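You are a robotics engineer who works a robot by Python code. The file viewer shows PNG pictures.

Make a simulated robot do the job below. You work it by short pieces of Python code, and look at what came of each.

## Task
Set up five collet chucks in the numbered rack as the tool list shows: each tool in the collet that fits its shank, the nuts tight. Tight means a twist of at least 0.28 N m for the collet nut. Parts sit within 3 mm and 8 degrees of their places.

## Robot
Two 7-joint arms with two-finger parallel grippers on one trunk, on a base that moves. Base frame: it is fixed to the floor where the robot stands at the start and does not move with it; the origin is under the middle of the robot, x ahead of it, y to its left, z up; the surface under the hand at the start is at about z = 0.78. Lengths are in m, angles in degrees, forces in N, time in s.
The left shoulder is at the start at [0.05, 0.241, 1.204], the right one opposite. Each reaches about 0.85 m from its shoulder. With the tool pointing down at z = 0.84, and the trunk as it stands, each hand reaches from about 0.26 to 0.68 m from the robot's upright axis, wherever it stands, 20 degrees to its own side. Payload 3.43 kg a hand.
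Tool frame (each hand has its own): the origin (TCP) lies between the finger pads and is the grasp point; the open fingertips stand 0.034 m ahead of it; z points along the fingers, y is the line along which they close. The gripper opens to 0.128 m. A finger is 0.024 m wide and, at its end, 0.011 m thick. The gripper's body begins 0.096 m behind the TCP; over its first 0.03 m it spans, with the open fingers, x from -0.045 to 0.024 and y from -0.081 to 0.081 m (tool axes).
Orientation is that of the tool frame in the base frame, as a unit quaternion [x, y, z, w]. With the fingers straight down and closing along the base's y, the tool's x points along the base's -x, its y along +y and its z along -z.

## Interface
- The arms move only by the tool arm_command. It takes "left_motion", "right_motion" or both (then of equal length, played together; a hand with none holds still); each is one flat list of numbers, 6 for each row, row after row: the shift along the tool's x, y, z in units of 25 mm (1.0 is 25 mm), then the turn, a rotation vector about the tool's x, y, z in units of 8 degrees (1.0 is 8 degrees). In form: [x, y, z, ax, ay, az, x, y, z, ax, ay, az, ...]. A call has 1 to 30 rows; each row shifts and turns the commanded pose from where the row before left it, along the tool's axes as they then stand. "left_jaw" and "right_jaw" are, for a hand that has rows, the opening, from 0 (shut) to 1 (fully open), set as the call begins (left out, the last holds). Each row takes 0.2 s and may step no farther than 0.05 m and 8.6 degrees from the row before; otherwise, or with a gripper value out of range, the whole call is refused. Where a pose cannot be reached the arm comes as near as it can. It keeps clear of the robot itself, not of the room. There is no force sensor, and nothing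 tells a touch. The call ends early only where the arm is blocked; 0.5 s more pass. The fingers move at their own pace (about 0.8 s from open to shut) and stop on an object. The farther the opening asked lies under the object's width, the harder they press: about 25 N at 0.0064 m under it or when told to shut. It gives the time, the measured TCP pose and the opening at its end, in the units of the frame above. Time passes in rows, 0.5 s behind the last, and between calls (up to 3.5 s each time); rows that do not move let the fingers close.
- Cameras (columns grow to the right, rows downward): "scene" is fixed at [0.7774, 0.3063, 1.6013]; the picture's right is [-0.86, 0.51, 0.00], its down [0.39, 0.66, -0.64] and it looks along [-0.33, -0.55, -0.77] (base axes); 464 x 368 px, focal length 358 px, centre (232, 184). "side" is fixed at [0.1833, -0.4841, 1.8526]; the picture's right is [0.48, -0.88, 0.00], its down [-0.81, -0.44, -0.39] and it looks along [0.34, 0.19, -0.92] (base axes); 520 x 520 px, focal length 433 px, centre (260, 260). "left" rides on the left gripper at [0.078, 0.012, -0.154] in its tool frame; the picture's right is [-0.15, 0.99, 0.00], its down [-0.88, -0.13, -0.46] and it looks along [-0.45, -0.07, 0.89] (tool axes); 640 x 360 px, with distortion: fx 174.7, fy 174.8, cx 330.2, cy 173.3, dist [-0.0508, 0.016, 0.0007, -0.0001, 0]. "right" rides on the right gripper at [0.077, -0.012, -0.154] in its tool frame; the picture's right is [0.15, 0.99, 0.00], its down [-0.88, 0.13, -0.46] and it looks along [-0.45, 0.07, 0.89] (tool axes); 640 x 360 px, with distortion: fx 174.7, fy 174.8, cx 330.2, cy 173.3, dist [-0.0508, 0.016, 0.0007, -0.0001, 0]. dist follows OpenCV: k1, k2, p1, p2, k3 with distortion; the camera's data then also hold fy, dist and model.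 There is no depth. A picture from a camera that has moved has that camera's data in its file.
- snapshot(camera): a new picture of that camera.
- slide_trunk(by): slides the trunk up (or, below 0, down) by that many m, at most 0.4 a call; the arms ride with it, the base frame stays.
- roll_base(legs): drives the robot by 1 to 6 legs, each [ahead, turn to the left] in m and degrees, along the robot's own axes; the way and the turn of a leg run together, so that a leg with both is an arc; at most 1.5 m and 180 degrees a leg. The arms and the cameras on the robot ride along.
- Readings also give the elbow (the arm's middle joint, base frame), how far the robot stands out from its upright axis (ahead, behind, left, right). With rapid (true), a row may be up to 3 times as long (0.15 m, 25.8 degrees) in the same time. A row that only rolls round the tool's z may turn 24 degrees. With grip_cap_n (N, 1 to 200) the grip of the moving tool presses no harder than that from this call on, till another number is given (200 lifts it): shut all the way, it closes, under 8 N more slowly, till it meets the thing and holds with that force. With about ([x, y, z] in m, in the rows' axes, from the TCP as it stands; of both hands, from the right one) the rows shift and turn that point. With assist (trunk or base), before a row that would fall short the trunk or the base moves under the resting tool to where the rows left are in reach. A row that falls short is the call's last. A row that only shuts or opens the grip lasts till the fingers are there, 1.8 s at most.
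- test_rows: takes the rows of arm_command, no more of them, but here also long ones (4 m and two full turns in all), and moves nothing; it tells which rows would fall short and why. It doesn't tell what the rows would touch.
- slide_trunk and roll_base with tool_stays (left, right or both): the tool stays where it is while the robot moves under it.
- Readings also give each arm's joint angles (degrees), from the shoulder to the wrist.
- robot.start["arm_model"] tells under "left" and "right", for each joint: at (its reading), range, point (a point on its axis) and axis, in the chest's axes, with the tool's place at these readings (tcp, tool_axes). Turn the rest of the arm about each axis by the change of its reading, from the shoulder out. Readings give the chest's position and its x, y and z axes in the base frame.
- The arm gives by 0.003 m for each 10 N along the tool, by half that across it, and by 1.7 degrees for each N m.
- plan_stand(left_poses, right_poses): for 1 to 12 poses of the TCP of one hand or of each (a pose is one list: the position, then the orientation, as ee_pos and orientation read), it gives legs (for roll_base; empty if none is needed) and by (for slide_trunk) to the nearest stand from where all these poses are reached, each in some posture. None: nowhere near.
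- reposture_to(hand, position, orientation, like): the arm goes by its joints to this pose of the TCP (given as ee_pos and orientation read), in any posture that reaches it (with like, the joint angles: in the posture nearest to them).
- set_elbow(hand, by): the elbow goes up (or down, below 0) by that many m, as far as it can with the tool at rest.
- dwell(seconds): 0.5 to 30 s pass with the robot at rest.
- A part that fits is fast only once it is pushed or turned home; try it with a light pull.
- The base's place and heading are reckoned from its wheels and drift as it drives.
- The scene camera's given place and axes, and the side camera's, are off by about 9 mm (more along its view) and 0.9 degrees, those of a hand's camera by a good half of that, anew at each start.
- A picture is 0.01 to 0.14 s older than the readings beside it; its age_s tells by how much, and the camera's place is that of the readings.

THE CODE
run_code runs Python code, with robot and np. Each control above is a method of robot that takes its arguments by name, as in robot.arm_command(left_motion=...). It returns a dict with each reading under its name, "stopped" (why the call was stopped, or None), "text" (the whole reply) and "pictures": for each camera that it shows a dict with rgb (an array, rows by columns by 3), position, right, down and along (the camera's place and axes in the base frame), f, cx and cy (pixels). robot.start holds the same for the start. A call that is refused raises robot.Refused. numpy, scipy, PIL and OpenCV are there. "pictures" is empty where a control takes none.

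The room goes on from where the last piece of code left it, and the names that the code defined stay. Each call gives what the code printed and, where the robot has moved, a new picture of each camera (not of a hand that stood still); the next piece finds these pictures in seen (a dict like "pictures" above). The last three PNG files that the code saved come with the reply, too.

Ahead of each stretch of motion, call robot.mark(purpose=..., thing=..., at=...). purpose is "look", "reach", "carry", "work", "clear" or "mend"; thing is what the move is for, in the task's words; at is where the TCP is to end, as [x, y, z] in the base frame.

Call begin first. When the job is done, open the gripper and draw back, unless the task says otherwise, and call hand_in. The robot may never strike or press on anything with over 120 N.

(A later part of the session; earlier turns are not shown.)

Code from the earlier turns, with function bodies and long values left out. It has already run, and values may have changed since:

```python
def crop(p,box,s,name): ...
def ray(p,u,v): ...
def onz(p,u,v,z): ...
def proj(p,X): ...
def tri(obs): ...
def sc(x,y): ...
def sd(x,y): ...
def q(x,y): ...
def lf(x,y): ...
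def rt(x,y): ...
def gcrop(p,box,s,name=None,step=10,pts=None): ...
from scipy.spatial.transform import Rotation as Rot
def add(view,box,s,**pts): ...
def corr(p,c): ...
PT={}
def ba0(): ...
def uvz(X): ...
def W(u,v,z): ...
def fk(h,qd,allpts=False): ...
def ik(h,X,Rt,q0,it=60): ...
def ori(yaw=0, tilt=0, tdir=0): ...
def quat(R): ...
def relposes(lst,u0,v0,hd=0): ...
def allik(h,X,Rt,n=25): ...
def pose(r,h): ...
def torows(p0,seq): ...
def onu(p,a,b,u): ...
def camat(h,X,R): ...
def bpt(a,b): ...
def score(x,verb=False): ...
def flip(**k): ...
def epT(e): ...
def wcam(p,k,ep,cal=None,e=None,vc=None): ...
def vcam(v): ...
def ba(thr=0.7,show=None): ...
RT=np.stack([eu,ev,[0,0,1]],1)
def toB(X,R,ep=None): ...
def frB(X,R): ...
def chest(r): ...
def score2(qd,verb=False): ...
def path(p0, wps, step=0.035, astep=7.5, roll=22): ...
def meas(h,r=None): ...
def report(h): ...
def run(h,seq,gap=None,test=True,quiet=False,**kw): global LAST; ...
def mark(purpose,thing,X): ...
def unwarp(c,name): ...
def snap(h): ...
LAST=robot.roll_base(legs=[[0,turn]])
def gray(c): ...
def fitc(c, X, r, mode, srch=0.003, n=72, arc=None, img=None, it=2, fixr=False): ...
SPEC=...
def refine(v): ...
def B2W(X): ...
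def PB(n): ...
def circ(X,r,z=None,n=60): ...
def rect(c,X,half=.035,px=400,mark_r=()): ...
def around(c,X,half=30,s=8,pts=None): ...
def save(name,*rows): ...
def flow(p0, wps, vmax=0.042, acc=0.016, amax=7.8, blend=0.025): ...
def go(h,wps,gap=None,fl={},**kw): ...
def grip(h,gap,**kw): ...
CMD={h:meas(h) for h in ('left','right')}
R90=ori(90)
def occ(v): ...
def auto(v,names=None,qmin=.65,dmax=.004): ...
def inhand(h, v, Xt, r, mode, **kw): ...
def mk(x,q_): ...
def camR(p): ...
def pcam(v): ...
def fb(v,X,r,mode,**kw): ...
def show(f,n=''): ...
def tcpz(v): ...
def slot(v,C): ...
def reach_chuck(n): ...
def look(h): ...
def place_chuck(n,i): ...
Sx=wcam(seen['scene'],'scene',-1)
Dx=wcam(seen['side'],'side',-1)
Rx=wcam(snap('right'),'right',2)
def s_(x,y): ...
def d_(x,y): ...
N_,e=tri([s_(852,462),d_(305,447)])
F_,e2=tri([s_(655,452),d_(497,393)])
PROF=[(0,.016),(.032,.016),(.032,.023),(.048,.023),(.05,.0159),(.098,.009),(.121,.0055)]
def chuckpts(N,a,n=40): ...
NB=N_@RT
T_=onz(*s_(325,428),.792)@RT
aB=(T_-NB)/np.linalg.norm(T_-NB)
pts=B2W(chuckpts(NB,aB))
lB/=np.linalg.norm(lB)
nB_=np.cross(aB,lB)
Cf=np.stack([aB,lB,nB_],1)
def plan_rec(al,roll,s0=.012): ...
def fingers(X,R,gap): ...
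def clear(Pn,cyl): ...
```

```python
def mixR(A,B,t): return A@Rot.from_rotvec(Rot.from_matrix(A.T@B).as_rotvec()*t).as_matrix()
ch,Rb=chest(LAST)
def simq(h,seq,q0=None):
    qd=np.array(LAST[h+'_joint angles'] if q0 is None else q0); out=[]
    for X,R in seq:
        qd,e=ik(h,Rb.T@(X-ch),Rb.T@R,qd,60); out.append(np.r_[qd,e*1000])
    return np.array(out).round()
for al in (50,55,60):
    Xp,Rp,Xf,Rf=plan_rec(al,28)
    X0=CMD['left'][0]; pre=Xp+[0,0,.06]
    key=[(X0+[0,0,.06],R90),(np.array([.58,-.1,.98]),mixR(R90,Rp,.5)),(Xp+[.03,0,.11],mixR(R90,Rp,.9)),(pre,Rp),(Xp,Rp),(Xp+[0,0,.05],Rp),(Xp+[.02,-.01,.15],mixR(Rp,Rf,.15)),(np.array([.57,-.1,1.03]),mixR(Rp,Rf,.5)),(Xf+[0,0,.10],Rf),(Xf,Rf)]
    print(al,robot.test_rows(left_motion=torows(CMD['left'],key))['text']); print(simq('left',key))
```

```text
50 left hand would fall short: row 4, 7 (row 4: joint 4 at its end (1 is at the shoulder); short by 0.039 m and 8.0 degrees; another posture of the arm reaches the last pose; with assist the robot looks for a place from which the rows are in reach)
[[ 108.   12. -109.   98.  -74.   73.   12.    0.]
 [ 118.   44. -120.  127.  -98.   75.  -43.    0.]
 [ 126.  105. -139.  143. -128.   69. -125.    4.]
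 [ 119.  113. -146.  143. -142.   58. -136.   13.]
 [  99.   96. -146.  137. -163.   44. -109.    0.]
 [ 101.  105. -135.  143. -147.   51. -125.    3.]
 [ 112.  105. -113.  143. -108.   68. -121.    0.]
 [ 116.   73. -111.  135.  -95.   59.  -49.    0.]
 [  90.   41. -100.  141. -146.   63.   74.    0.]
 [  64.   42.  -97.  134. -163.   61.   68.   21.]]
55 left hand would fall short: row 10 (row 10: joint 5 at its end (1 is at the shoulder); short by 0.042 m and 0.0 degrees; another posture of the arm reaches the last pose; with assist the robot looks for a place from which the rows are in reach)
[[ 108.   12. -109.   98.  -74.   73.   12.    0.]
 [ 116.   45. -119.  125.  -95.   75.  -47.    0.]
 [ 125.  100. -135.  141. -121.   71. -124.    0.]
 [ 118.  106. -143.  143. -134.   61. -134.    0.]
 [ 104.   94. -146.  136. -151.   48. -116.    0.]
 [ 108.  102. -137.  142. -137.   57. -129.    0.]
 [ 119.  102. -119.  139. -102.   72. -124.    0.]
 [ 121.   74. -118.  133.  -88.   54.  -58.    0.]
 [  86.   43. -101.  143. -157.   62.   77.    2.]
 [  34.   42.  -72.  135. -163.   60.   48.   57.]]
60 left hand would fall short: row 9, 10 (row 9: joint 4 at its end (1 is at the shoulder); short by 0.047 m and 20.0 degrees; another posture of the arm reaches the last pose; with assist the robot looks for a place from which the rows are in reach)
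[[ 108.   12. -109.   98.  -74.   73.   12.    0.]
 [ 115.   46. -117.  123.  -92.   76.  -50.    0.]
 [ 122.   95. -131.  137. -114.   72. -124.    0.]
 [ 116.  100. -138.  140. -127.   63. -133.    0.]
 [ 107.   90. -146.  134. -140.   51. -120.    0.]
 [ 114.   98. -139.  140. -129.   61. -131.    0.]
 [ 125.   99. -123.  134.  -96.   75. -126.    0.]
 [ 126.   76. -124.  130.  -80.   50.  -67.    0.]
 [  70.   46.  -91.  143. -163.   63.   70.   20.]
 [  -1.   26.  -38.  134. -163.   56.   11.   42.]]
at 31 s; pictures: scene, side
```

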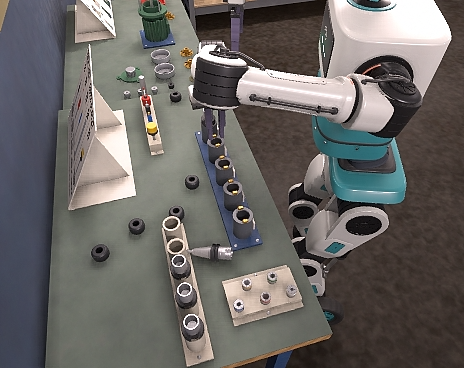

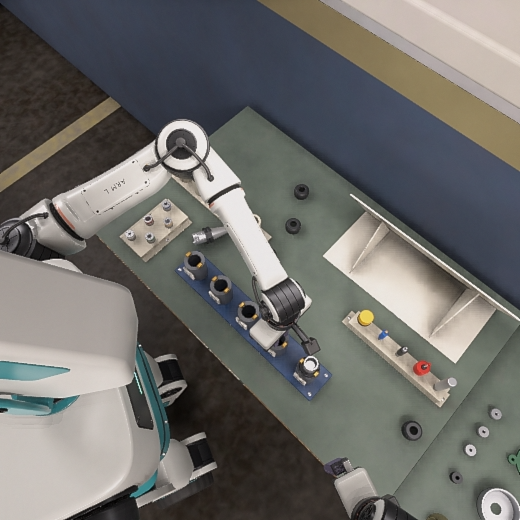

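```python
TUBE5=PB('c5').copy()
def plan2(al,m,s0=.012):
    Xp,Rp,Xf,Rf=plan_rec(al,m-90,s0); Xf=np.r_[TUBE5[:2],.908-s0]-Rf[:,2]*.022; return Xp,Rp,Xf,Rf
for al,m in ((55,118),(55,100),(58,118)):
    Xp,Rp,Xf,Rf=plan2(al,m)
    key=[(X0+[0,0,.06],R90),(np.array([.58,-.1,.98]),mixR(R90,Rp,.5)),(Xp+[.03,0,.11],mixR(R90,Rp,.9)),(Xp+[0,0,.05],Rp),(Xp,Rp),(Xp+[0,0,.05],Rp),(Xp+[.015,-.01,.14],mixR(Rp,Rf,.12)),(np.array([.62,0,1.03]),mixR(Rp,Rf,.55)),(Xf+[0,0,.10],Rf),(Xf,Rf)]
    print(al,m,robot.test_rows(left_motion=torows(CMD['left'],key))['text']); print(simq('left',key))
    print('clear',clear(fingers(Xf,Rf,.05),[(PB(k),.017,.909) for k in ('c3','c2','c1')]),fingers(Xf,Rf,.05)[:,2].min())
```

```text
55 118 every row is in reach
[[ 108.   12. -109.   98.  -74.   73.   12.    0.]
 [ 116.   45. -119.  125.  -95.   75.  -47.    0.]
 [ 125.  100. -135.  141. -121.   71. -124.    0.]
 [ 117.  105. -145.  142. -137.   59. -132.    0.]
 [ 104.   94. -146.  136. -151.   48. -116.    0.]
 [ 108.  102. -137.  142. -137.   57. -129.    0.]
 [ 118.  103. -120.  141. -106.   71. -126.    0.]
 [ 124.   92. -119.  122.  -76.   61.  -81.    0.]
 [ 117.   96. -126.  118.  -70.   32.  -33.    0.]
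 [ 107.   87. -139.  111.  -40.   12.  -69.    0.]]
clear 0.017820177496418843 0.8792872582323196
55 100 every row is in reach
[[ 108.   12. -109.   98.  -74.   73.   12.    0.]
 [ 116.   45. -119.  125.  -95.   75.  -47.    0.]
 [ 125.  100. -135.  141. -121.   71. -124.    0.]
 [ 117.  105. -145.  142. -137.   59. -132.    0.]
 [ 104.   94. -146.  136. -151.   48. -116.    0.]
 [ 108.  102. -137.  142. -137.   57. -129.    0.]
 [ 118.  101. -120.  140. -105.   72. -127.    0.]
 [ 122.   85. -118.  115.  -67.   67.  -93.    0.]
 [ 113.   87. -125.  103.  -40.   46.  -70.    0.]
 [  99.   80. -130.   96.  -20.   36.  -96.    0.]]
clear 0.017820177496418843 0.8792872582323196
58 118 every row is in reach
[[ 108.   12. -109.   98.  -74.   73.   12.    0.]
 [ 116.   45. -118.  124.  -94.   75.  -49.    0.]
 [ 123.   97. -133.  139. -117.   71. -124.    0.]
 [ 116.  101. -142.  141. -132.   60. -132.    0.]
 [ 106.   92. -146.  135. -144.   49. -119.    0.]
 [ 112.  100. -139.  141. -132.   59. -131.    0.]
 [ 122.  101. -123.  138. -102.   73. -127.    0.]
 [ 127.   92. -123.  120.  -72.   61.  -85.    0.]
 [ 119.   97. -130.  118.  -66.   29.  -39.    0.]
 [ 108.   87. -143.  111.  -15.   12.  -95.    0.]]
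clear 0.01136830885247897 0.8794643916753244
at 31 s; pictures: scene, side
```

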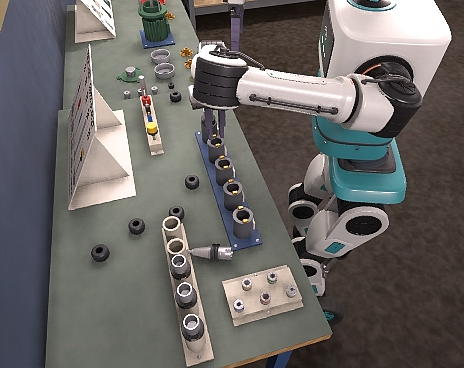

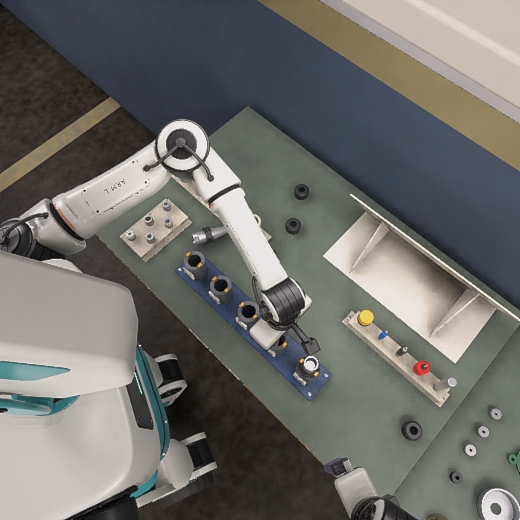

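```python
SPEC['r4']=(.0166,1)
def obst():
    o=[(PB('r%d'%i),.027,.868) for i in range(1,6)]+[(PB('c%d'%i),.023,.861) for i in range(1,6)]
    for n in SPEC:
        if n[0] in 'ch': o+=[(PB(n),.017,.911),(PB(n),.024,.878)]
        if n[0]=='k': o.append((PB(n),.012,.817))
        if n[0]=='n': o.append((PB(n),.023,.803))
    return o
def lagged(p0,seq,tau=.9):
    # the path as commanded and as a smoothing follower would run it
    out=[];X=p0[0].copy();prev=p0
    for s in list(seq)+[seq[-1]]*2:
        for t in (.25,.5,.75,1):
            Xc=prev[0]+(s[0]-prev[0])*t; X=X+(Xc-X)*(1-np.exp(-.25/tau)); R=mixR(prev[1],s[1],t); out+=[(Xc,R),(X.copy(),R)]
        prev=s
    return out
def pathclear(h,seq,gap): o=obst(); return min(clear(fingers(X,R,gap),o) for X,R in lagged(CMD[h],seq))
Xp,Rp,Xf,Rf=plan2(55,112)
seq=flow(CMD['left'],[(X0+[0,0,.07],R90,.03),(np.array([.57,-.08,.985]),mixR(R90,Rp,.6)),(Xp+[.015,0,.11],mixR(R90,Rp,.95)),(Xp+[0,0,.045],Rp,.025)])
print(len(seq),pathclear('left',seq[2:] if 0 else seq,.048))
mark('mend','collet chuck',Xp)
run('left',seq,gap=.048)
v=look('left'); c=pcam(v); auto(v)
save('a.png',[around(c,NB+aB*.04,55,10,B2W(chuckpts(NB,aB)))])
```

```text
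20 0.011663544941054482
left at [0.5513 0.0691 0.8723] err mm [ 0.9 -0.2  0.6] rot [ 0.23  0.03 -0.14] gap 0.0485 q [93.0, 98.9, -125.2, 141.3, -139.5, 53.5, -124.9] t 35.8 stopped None
L18 [('nD', [0.5, -1.5]), ('kb', [-0.6, 1.2]), ('ko', [-0.3, 1.6]), ('sLF', [-1.1, 1.1]), ('sLB', [0.2, 1.3])]
at 36 s; pictures: scene, left, side, a.png
```

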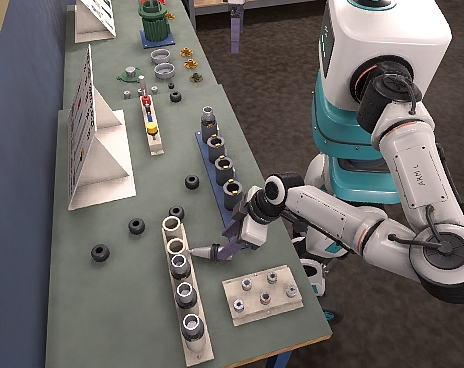

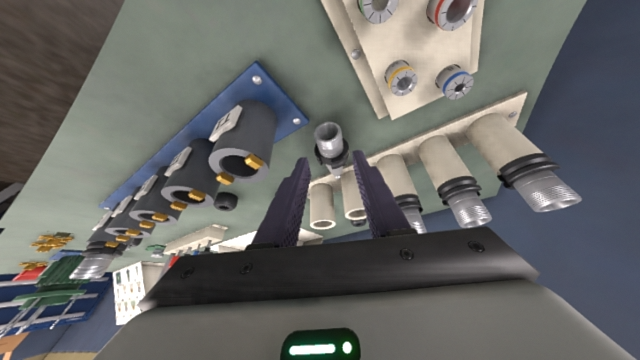

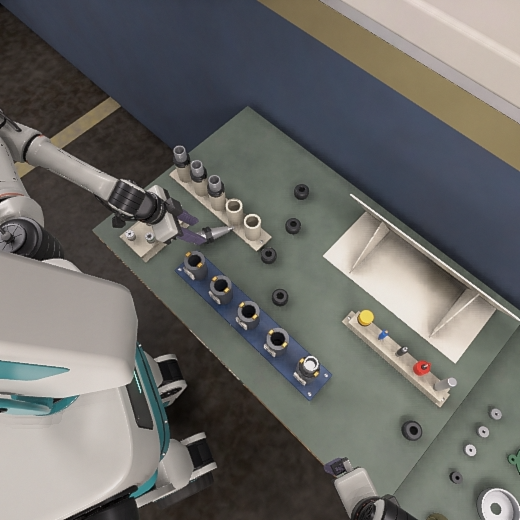

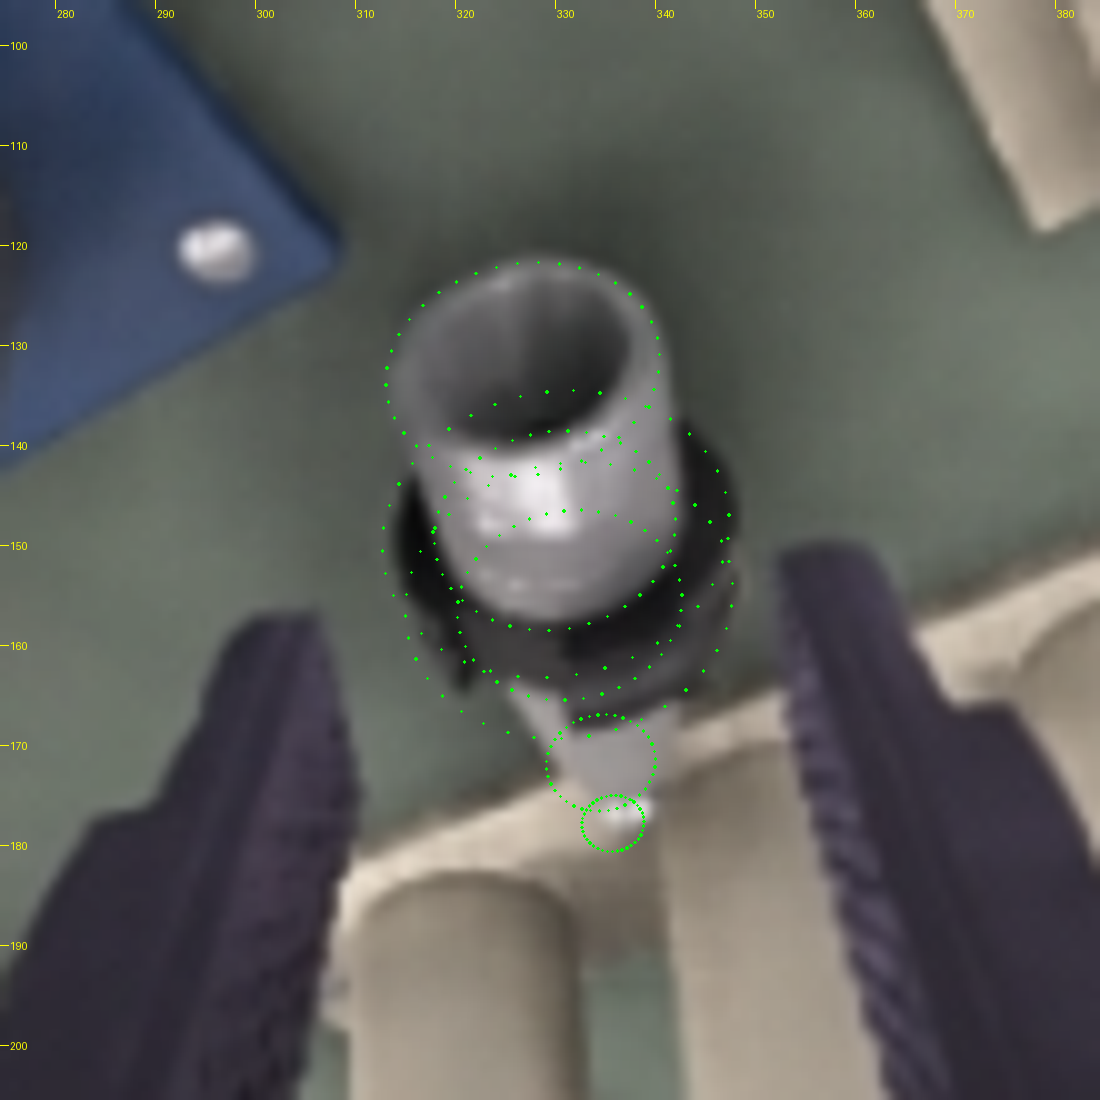

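```python
Xp=Xp+lB*.0005
go('left',[(Xp,Rp,.018)],quiet=True)
grip('left',0)
va=look('left')
go('left',[(Xp+[-.002,.001,.045],Rp,.015)])
v=look('left'); c=pcam(v)
Nh=Rp.T@(NB-Xp); ah=Rp.T@aB
X,R=meas('left')
save('a.png',[around(pcam(va),NB+aB*.04,45,7,B2W(chuckpts(NB,aB))),around(c,X+R@(Nh+ah*.04),45,7,B2W(chuckpts(X+R@Nh,R@ah)))])
```

```text
left at [0.5522 0.0697 0.8275] err mm [ 1.6 -0.1  0.8] rot [ 0.23  0.03 -0.14] gap 0.0313 q [86.5, 92.3, -129.7, 135.9, -152.0, 47.1, -113.6] t 37.9 stopped None
left at [0.5479 0.0708 0.8727] err mm [-0.7  0.   1. ] rot [ 0.48  0.49 -0.09] gap 0.0313 q [88.8, 98.9, -121.6, 141.4, -139.6, 53.1, -124.5] t 39.2 stopped None
at 39 s; pictures: scene, left, side, a.png
```

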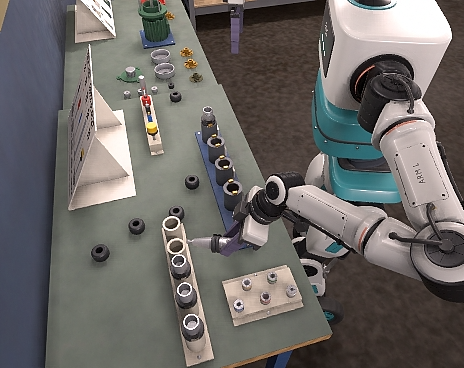

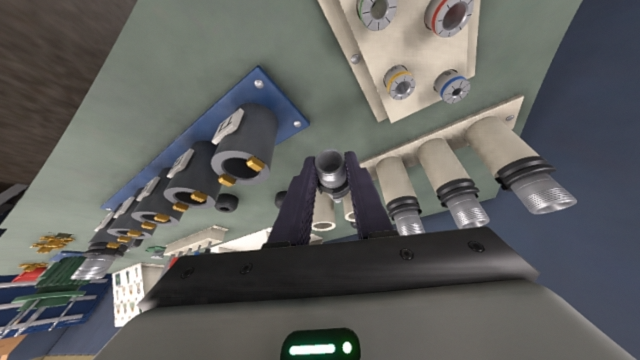

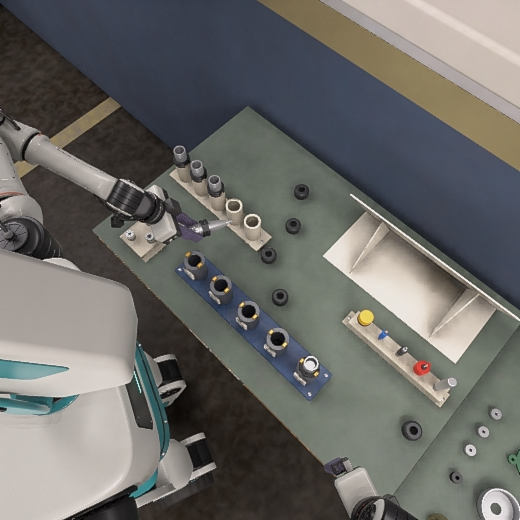

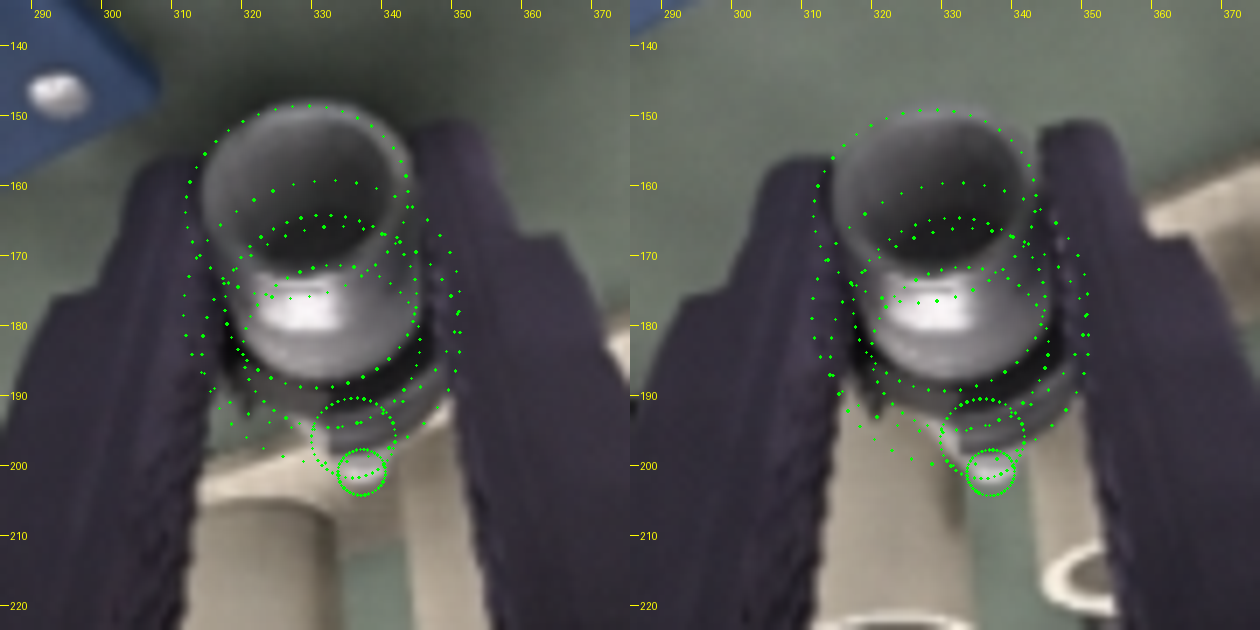

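```python
seq=flow(CMD['left'],[(Xp+[.008,-.008,.14],mixR(Rp,Rf,.1),.025),(np.array([.61,0,1.035]),mixR(Rp,Rf,.55)),(Xf+[0,0,.105],Rf)],amax=7,vmax=.035)
o=obst(); cl=[clear(chuckpts(X+R@Nh,R@ah),o) for X,R in lagged(CMD['left'],seq)]; print(len(seq),np.round(cl[::8],3),pathclear('left',seq,.032))
assert min(cl[24:])>.008
mark('mend','collet chuck',Xf)
run('left',seq)
v=look('left'); c=pcam(v); X,R=meas('left'); pts=B2W(np.vstack([chuckpts(X+R@Nh,R@ah),circ(TUBE5,.017,.859)@RT]))
Sx=wcam(snap('scene'),'scene',-1); Dx=wcam(snap('side'),'side',-1); Rx=wcam(snap('right'),'right',2)
ctr=X+R@(Nh+ah*.08)
save('a.png',[around(c,ctr,36,9,pts),around(Sx,ctr,36,9,pts)],[around(Dx,ctr,36,9,pts),around(Rx,ctr,36,9,pts)])
```

```text
24 [0.002 0.    0.015 0.037 0.054 0.058 0.06  0.062 0.063 0.065 0.067 0.069 0.069 0.068 0.066 0.062 0.057 0.052 0.046 0.042 0.038 0.035 0.033 0.031 0.031 0.031] 0.02008572768178944
left at [ 0.6714 -0.0081  1.0168] err mm [ 0.  -0.2  3.2] rot [-0.14 -0.22 -0.14] gap 0.0313 q [89.8, 93.2, -100.2, 113.7, -55.0, 34.6, -49.5] t 45.2 stopped None
at 45 s; pictures: scene, left, side, a.png
```

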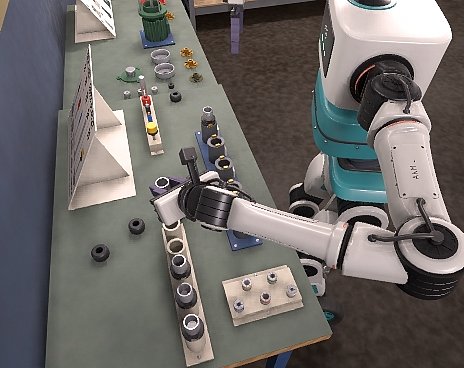

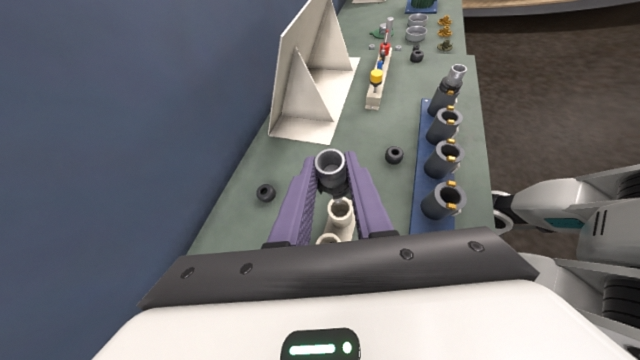

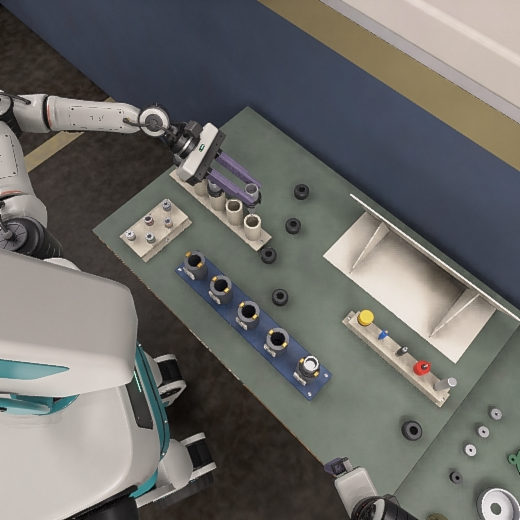

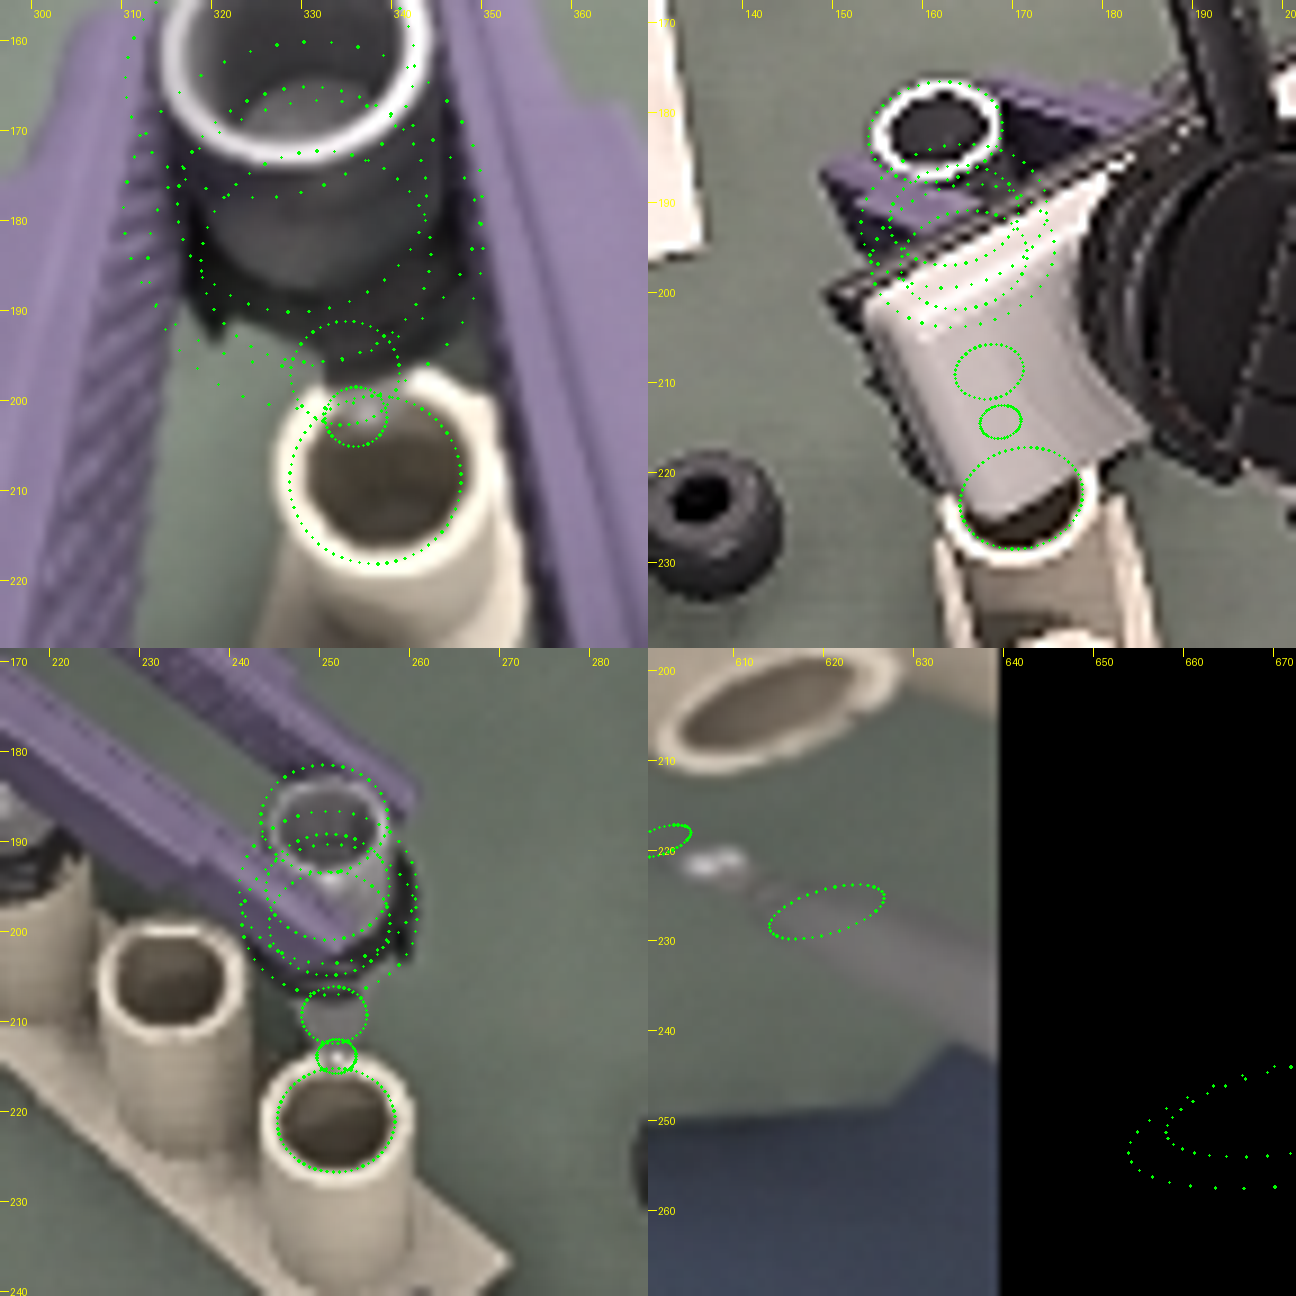

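```python
top=X+R@Nh
f1=fitc(c,B2W(top),.014,0); f2=fitc(Sx,B2W(top),.014,0); f3=fitc(Dx,B2W(top),.014,0)
T,e=tri([(c,*f1['uv']),(Sx,*f2['uv']),(Dx,*f3['uv'])]); T=T@RT; print(T,e,top)
T1=onz(c,*f1['uv'],T[2])@RT; d=np.r_[TUBE5[:2]-(T1[:2]+T[:2])/2,.908-T[2]]; print(d); assert abs(d[2]+.107)<.006
Xe=CMD['left'][0]+d
go('left',[(Xe+[0,0,.06],Rf,.025),(Xe+[0,0,.012],Rf,.02),(Xe,Rf,.007)])
grip('left',.052)
v=look('left'); c=pcam(v)
PT['c6']=B2W(TUBE5); SPEC['c6']=(.014,0); f=fb(v,TUBE5,.014,0); show(f)
Dx=wcam(snap('side'),'side',-1)
save('a.png',[around(c,TUBE5-[0,0,.02],36,9),around(Dx,TUBE5-[0,0,.02],18,18,circ(TUBE5,.014))])
```

```text
[ 0.6775 -0.0275  1.0149] [array([-0.8,  1. ]), array([ 0.1, -0.5]), array([0.1, 0.2])] [ 0.6786 -0.0247  1.0162]
[ 0.0008  0.0035 -0.1069]
left at [ 0.672  -0.0054  0.9088] err mm [-0.1 -1.   2.1] rot [-0.37 -0.1  -0.14] gap 0.0313 q [77.4, 86.4, -107.8, 105.9, -31.2, 21.6, -81.9] t 47.0 stopped None
left at [ 0.6715 -0.0036  0.9091] err mm [-0.7  0.8  2.4] rot [-0.07 -0.31 -0.17] gap 0.0523 q [77.6, 86.5, -107.9, 106.0, -32.6, 21.5, -80.7] t 48.0 stopped None
 [ 0.6786 -0.024   0.9082] r 13.9 q 1.00 [329.38 159.2 ]
at 48 s; pictures: scene, left, side, a.png
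```

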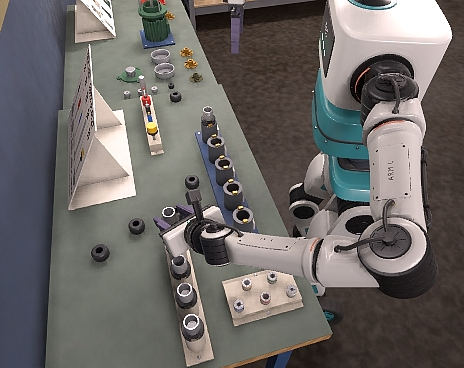

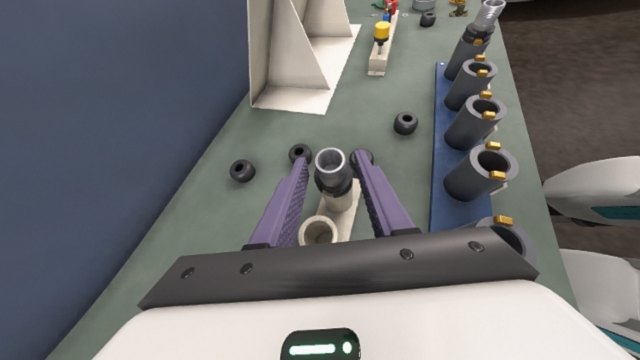

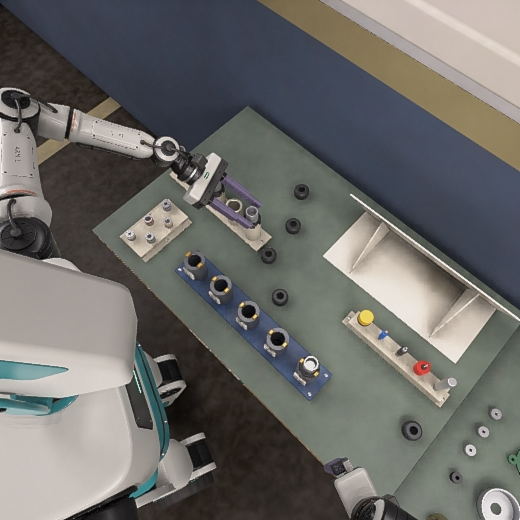

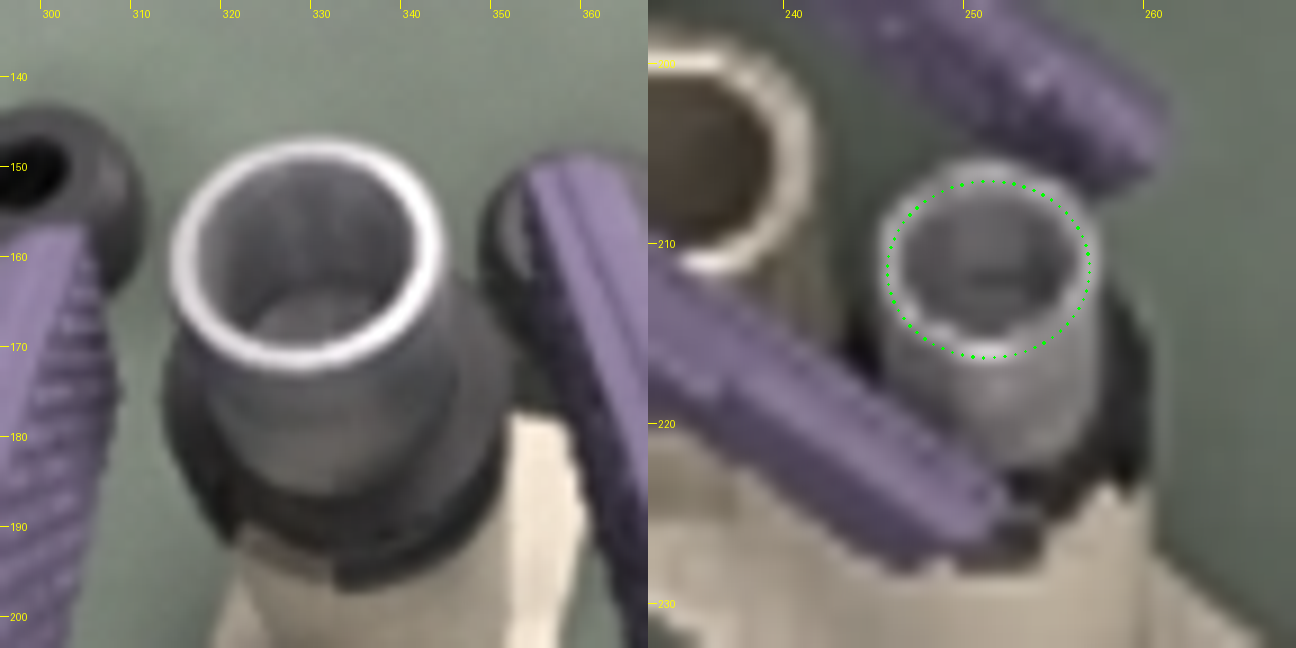

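```python
auto(v)
CMD['left']=(CMD['left'][0]+[0,0,.0012],CMD['left'][1])
Xg=np.r_[TUBE5[:2],.913]
mark('mend','collet chuck',Xg)
seq=flow(CMD['left'],[((CMD['left'][0]+Xg)/2+[0,0,.008],mixR(Rf,R90,.5)),(Xg,R90)])
run('left',seq)
v=look('left'); f=fb(v,TUBE5,.014,0); show(f); sl=slot(v,f['B']); print(sl)
save('a.png',[around(pcam(v),TUBE5,50,6),rect(pcam(v),np.r_[f['B'][:2],.86],px=600)]); auto(v)
```

```text
L22 [('nA', [0.7, 0.5]), ('nB', [0.5, -0.1]), ('nD', [-0.5, -0.5]), ('nE', [-0.8, -0.7]), ('sRB', [-1.1, -2.5]), ('c6', [0.5, 0.6])]
left at [ 0.6769 -0.0228  0.914 ] err mm [-1.2  1.8  1. ] rot [-0.28 -0.16  0.09] gap 0.0523 q [103.0, 53.3, -118.1, 95.7, -83.8, 71.4, -29.0] t 50.5 stopped None
 [ 0.679  -0.0225  0.9082] r 13.9 q 1.00 [329.31 177.64]
[[-6.25 45.5 ]
 [-6.75 43.5 ]]
L23 [('r1', [1.0, 0.7]), ('r2', [1.0, 0.9]), ('nA', [1.3, 1.8]), ('nB', [0.9, 1.5]), ('nC', [0.9, 1.3]), ('sLB', [0.5, 1.2]), ('c6', [0.9, 2.1])]
at 50 s; pictures: scene, left, side, a.png
```

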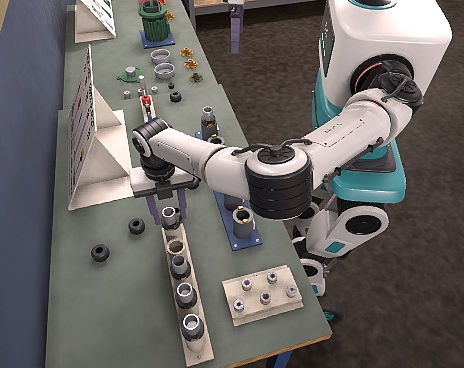

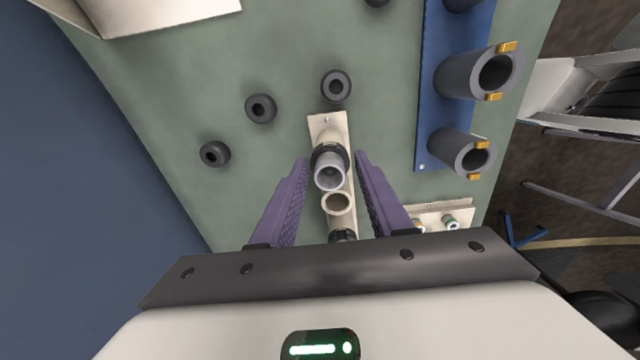

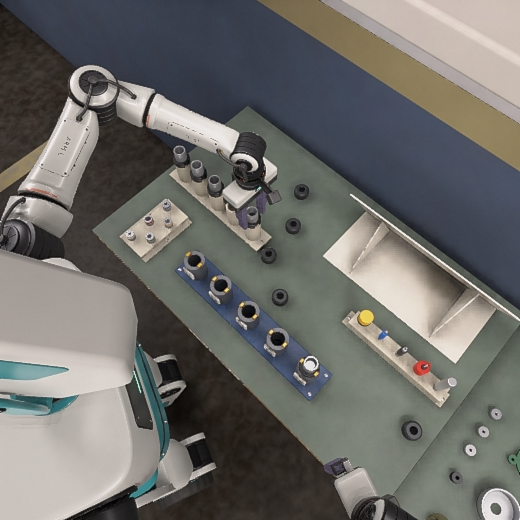

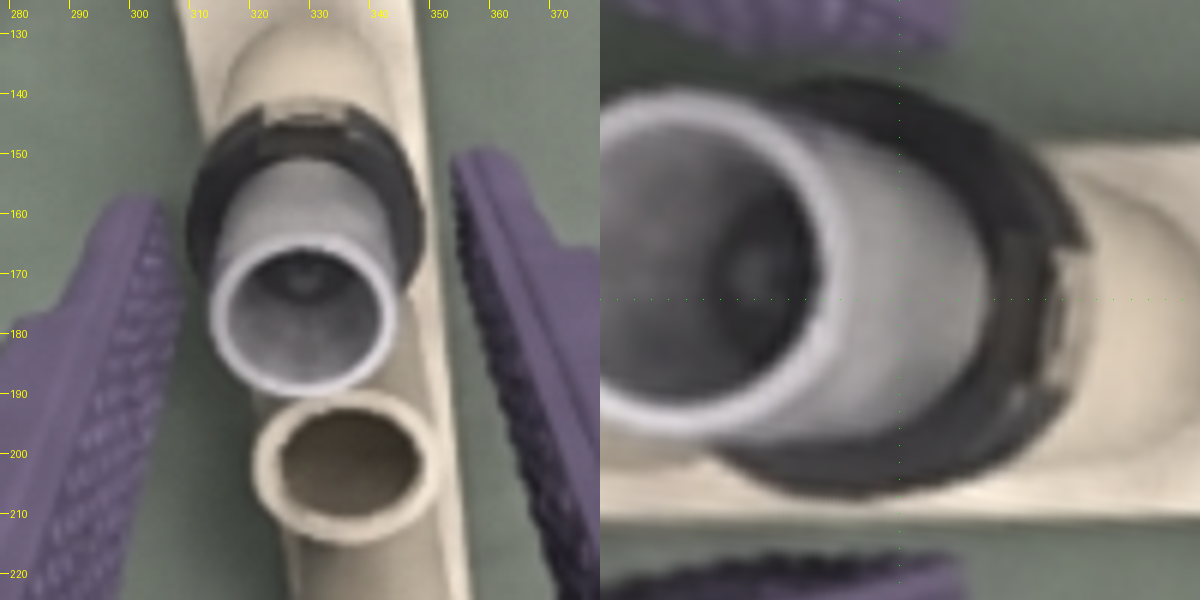

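```python
def carry_chuck(n,i,dyaw):
    grip('left',0,quiet=True); print('gap',LAST['left_finger_gap']); assert .029<LAST['left_finger_gap']<.034
    SPEC.pop(n); rr=PB('r%d'%i); Xg=CMD['left'][0]; Xe=np.r_[rr[:2]+[.0008,0],.9135]; Re=ori(90+dyaw)
    mark('carry','collet chuck',Xe)
    go('left',[(Xg+[0,0,.12],R90,.026),(Xe+[0,0,.115],Re,.036),(Xe+[0,0,.085],Re,.02)],fl=dict(blend=.02))
    assert .029<LAST['left_finger_gap']<.034
    v=look('left'); Xm=meas('left')[0]
    fh=fb(v,np.r_[Xm[:2],tcpz(v)-.0052],.014,0); show(fh,'held')
    ft=fb(v,rr,.0166,1,arc=(165,375),fixr=True); show(ft,'socket')
    auto(v,[k for k in SPEC if k!='r%d'%i])
    d=(ft['B']-fh['B'])[:2]; print('shift',d*1000); assert np.linalg.norm(d)<.005 and fh['q']>.8
    Xe[:2]+=d
    go('left',[(Xe+[0,0,.05],Re,.025),(Xe+[0,0,.014],Re,.02),(Xe,Re,.007)])
    v=look('left'); fh=fb(v,np.r_[rr[:2],.91],.014,0); show(fh,'held'); print(tcpz(v))
    gcrop(pcam(v),(290,115,375,200),7,'b.png'); SPEC.pop('r%d'%i); PT['h%d'%i]=B2W(np.r_[rr[:2],.91]); SPEC['h%d'%i]=(.014,0)
carry_chuck('c6',4,7)
```

```text
gap 0.0312
left at [ 0.4995 -0.2857  0.9993] err mm [-1.5 -1.5  0.8] rot [-0.01 -0.21 -0.15] gap 0.0312 q [111.4, 12.0, -108.4, 97.9, -70.8, 74.5, 18.1] t 55.8 stopped None
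held [ 0.499  -0.2836  0.9944] r 13.9 q 0.94 [330.88 176.83]
socket [ 0.4995 -0.2842  0.8596] r 16.6 q 0.72 [330.57 138.2 ]
L24 [('nA', [0.6, 0.8]), ('nB', [0.7, 0.3]), ('nC', [-0.4, -0.4]), ('nD', [-0.5, 0.1]), ('sRF', [-1.0, -0.4]), ('sRB', [-0.5, -0.5]), ('h5', [-0.8, -0.4])]
shift [ 0.5266 -0.5464]
left at [ 0.5004 -0.2842  0.9151] err mm [-1.1  0.5  1.6] rot [-0.11 -0.15 -0.15] gap 0.0312 q [103.1, 9.9, -114.4, 97.0, -79.2, 66.9, 20.3] t 57.4 stopped None
held [ 0.501  -0.2859  0.91  ] r 13.8 q 1.00 [330.84 176.85]
0.9150439864287749
at 57 s; pictures: scene, left, side, b.png
```

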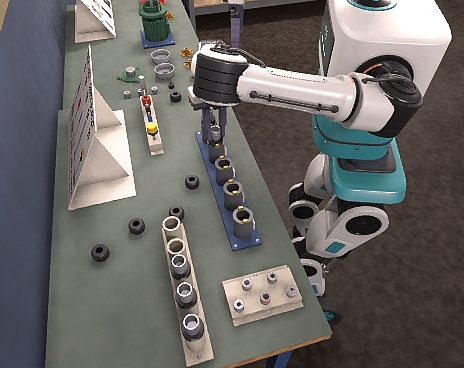

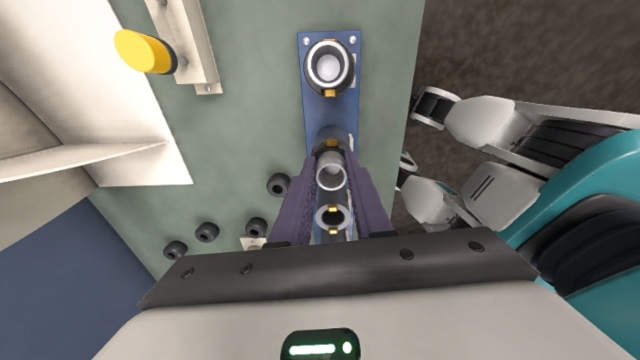

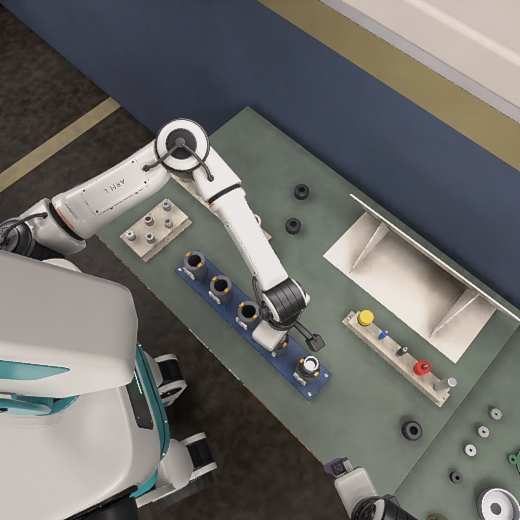

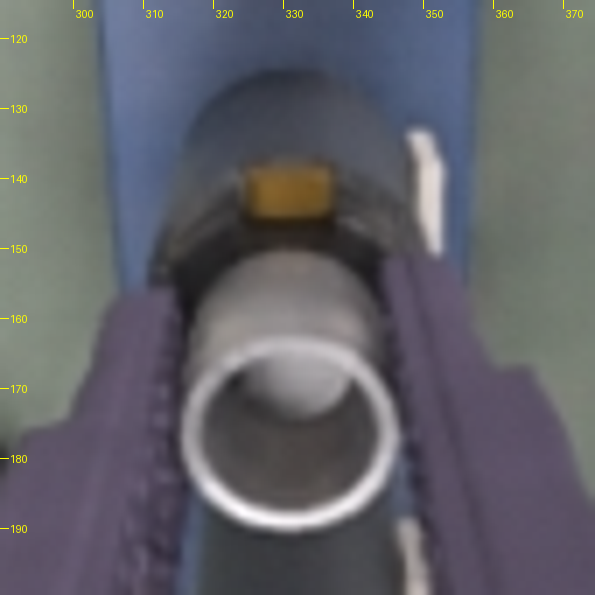

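```python
def release(h,thing,gap):
    mark('clear',thing,CMD[h][0]); grip(h,gap,quiet=True); v=look(h); auto(v); return v
def reach_chuck(n):
    C=PB(n); Xg=np.r_[C[:2]+[.0005,0],.913]; X0,R0_=CMD['left']
    mark('reach','collet chuck',Xg)
    go('left',[(np.r_[X0[:2],.98],R0_,.028),(np.r_[Xg[:2],.98],R90),(Xg,R90,.022)])
    v=look('left'); f=fb(v,C,.014,0); show(f,n); sl=slot(v,f['B']); print('slot',sl.round(1).tolist())
    save('a.png',[around(pcam(v),C,50,6),rect(pcam(v),np.r_[f['B'][:2],.86],px=600)])
    auto(v); return sl[:,0].mean(),f
release('left','collet chuck',.052)
sa,f=reach_chuck('c3')
```

```text
L26 [('r3', [-0.3, -0.5]), ('nB', [-0.4, 0.1]), ('sRF', [-0.3, -0.5]), ('sRB', [-0.1, -0.4]), ('h5', [-0.3, -0.5]), ('h4', [0.4, -0.8])]
left at [0.6773 0.1131 0.913 ] err mm [-0.7  1.9  0. ] rot [ 0.11 -0.02 -0.16] gap 0.0524 q [109.4, 72.5, -123.8, 97.4, -86.2, 74.0, -46.1] t 62.0 stopped None
c3 [0.6774 0.1102 0.9084] r 13.8 q 1.00 [330.77 176.07]
slot [[0.5, 46.0], [0.2, 44.5]]
L27 [('c3', [-0.2, -1.0]), ('nA', [0.3, -0.7]), ('kb', [0.7, -2.2]), ('kg', [0.7, -2.0]), ('ko', [0.3, -1.4]), ('kr', [0.4, -1.7]), ('sLF', [0.3, -1.0]), ('sLB', [0.3, -1.0])]
at 62 s; pictures: scene, left, side, a.png
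```

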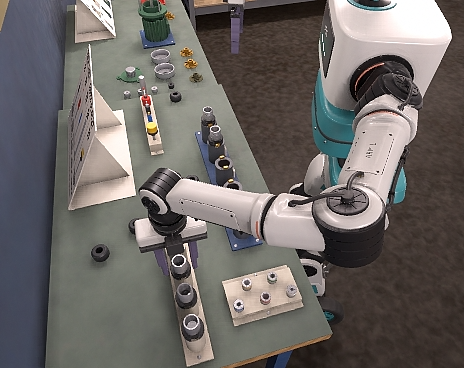

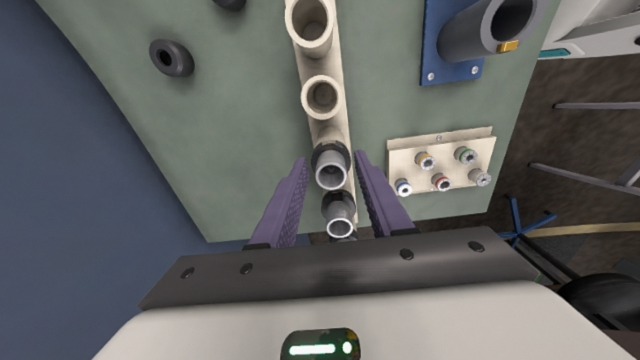

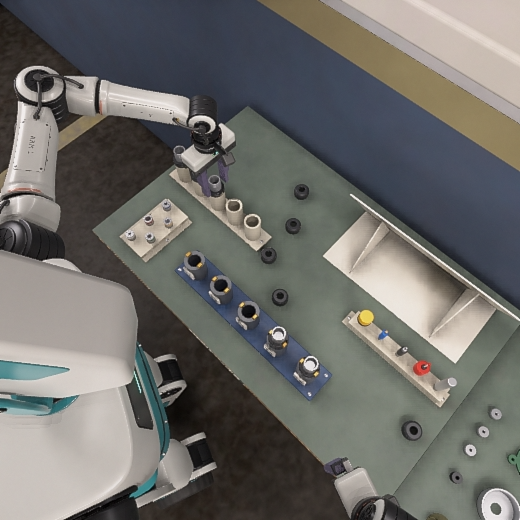

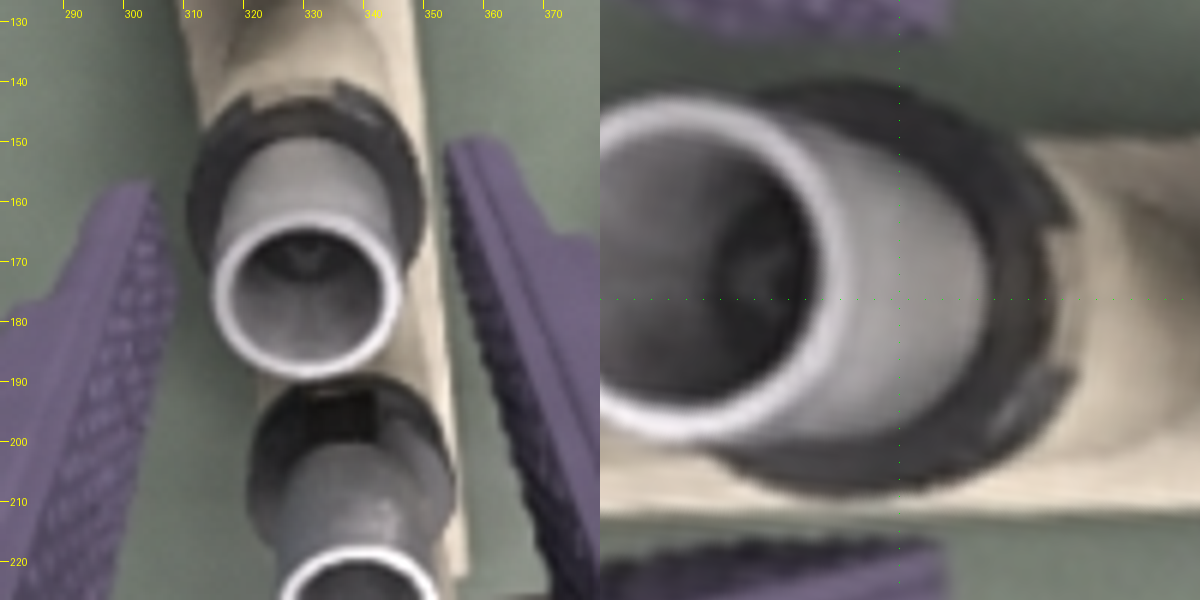

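```python
carry_chuck('c3',3,.5-sa)
```

```text
gap 0.0314
left at [ 0.4993 -0.1879  0.9998] err mm [-1.1  1.5  1.3] rot [ 0.04 -0.12 -0.29] gap 0.0314 q [113.3, 29.7, -109.4, 116.1, -74.9, 75.0, 12.2] t 67.0 stopped None
held [ 0.4971 -0.1884  0.9946] r 13.8 q 0.96 [330.8  176.41]
socket [ 0.4977 -0.19    0.8597] r 16.6 q 0.88 [330.15 137.26]
L28 [('nC', [-1.8, -0.7]), ('nD', [-2.0, -0.5]), ('sLB', [2.2, -0.4]), ('h4', [-1.3, -0.7])]
shift [ 0.6099 -1.5803]
left at [ 0.5017 -0.1888  0.9167] err mm [0.7 2.1 3.2] rot [ 0.11 -0.02 -0.29] gap 0.0314 q [104.8, 27.0, -116.3, 114.9, -85.8, 67.1, 15.2] t 68.7 stopped None
held [ 0.501  -0.1885  0.91  ] r 13.9 q 1.00 [330.77 176.47]
0.9160439864287748
at 69 s; pictures: scene, left, side, b.png
```

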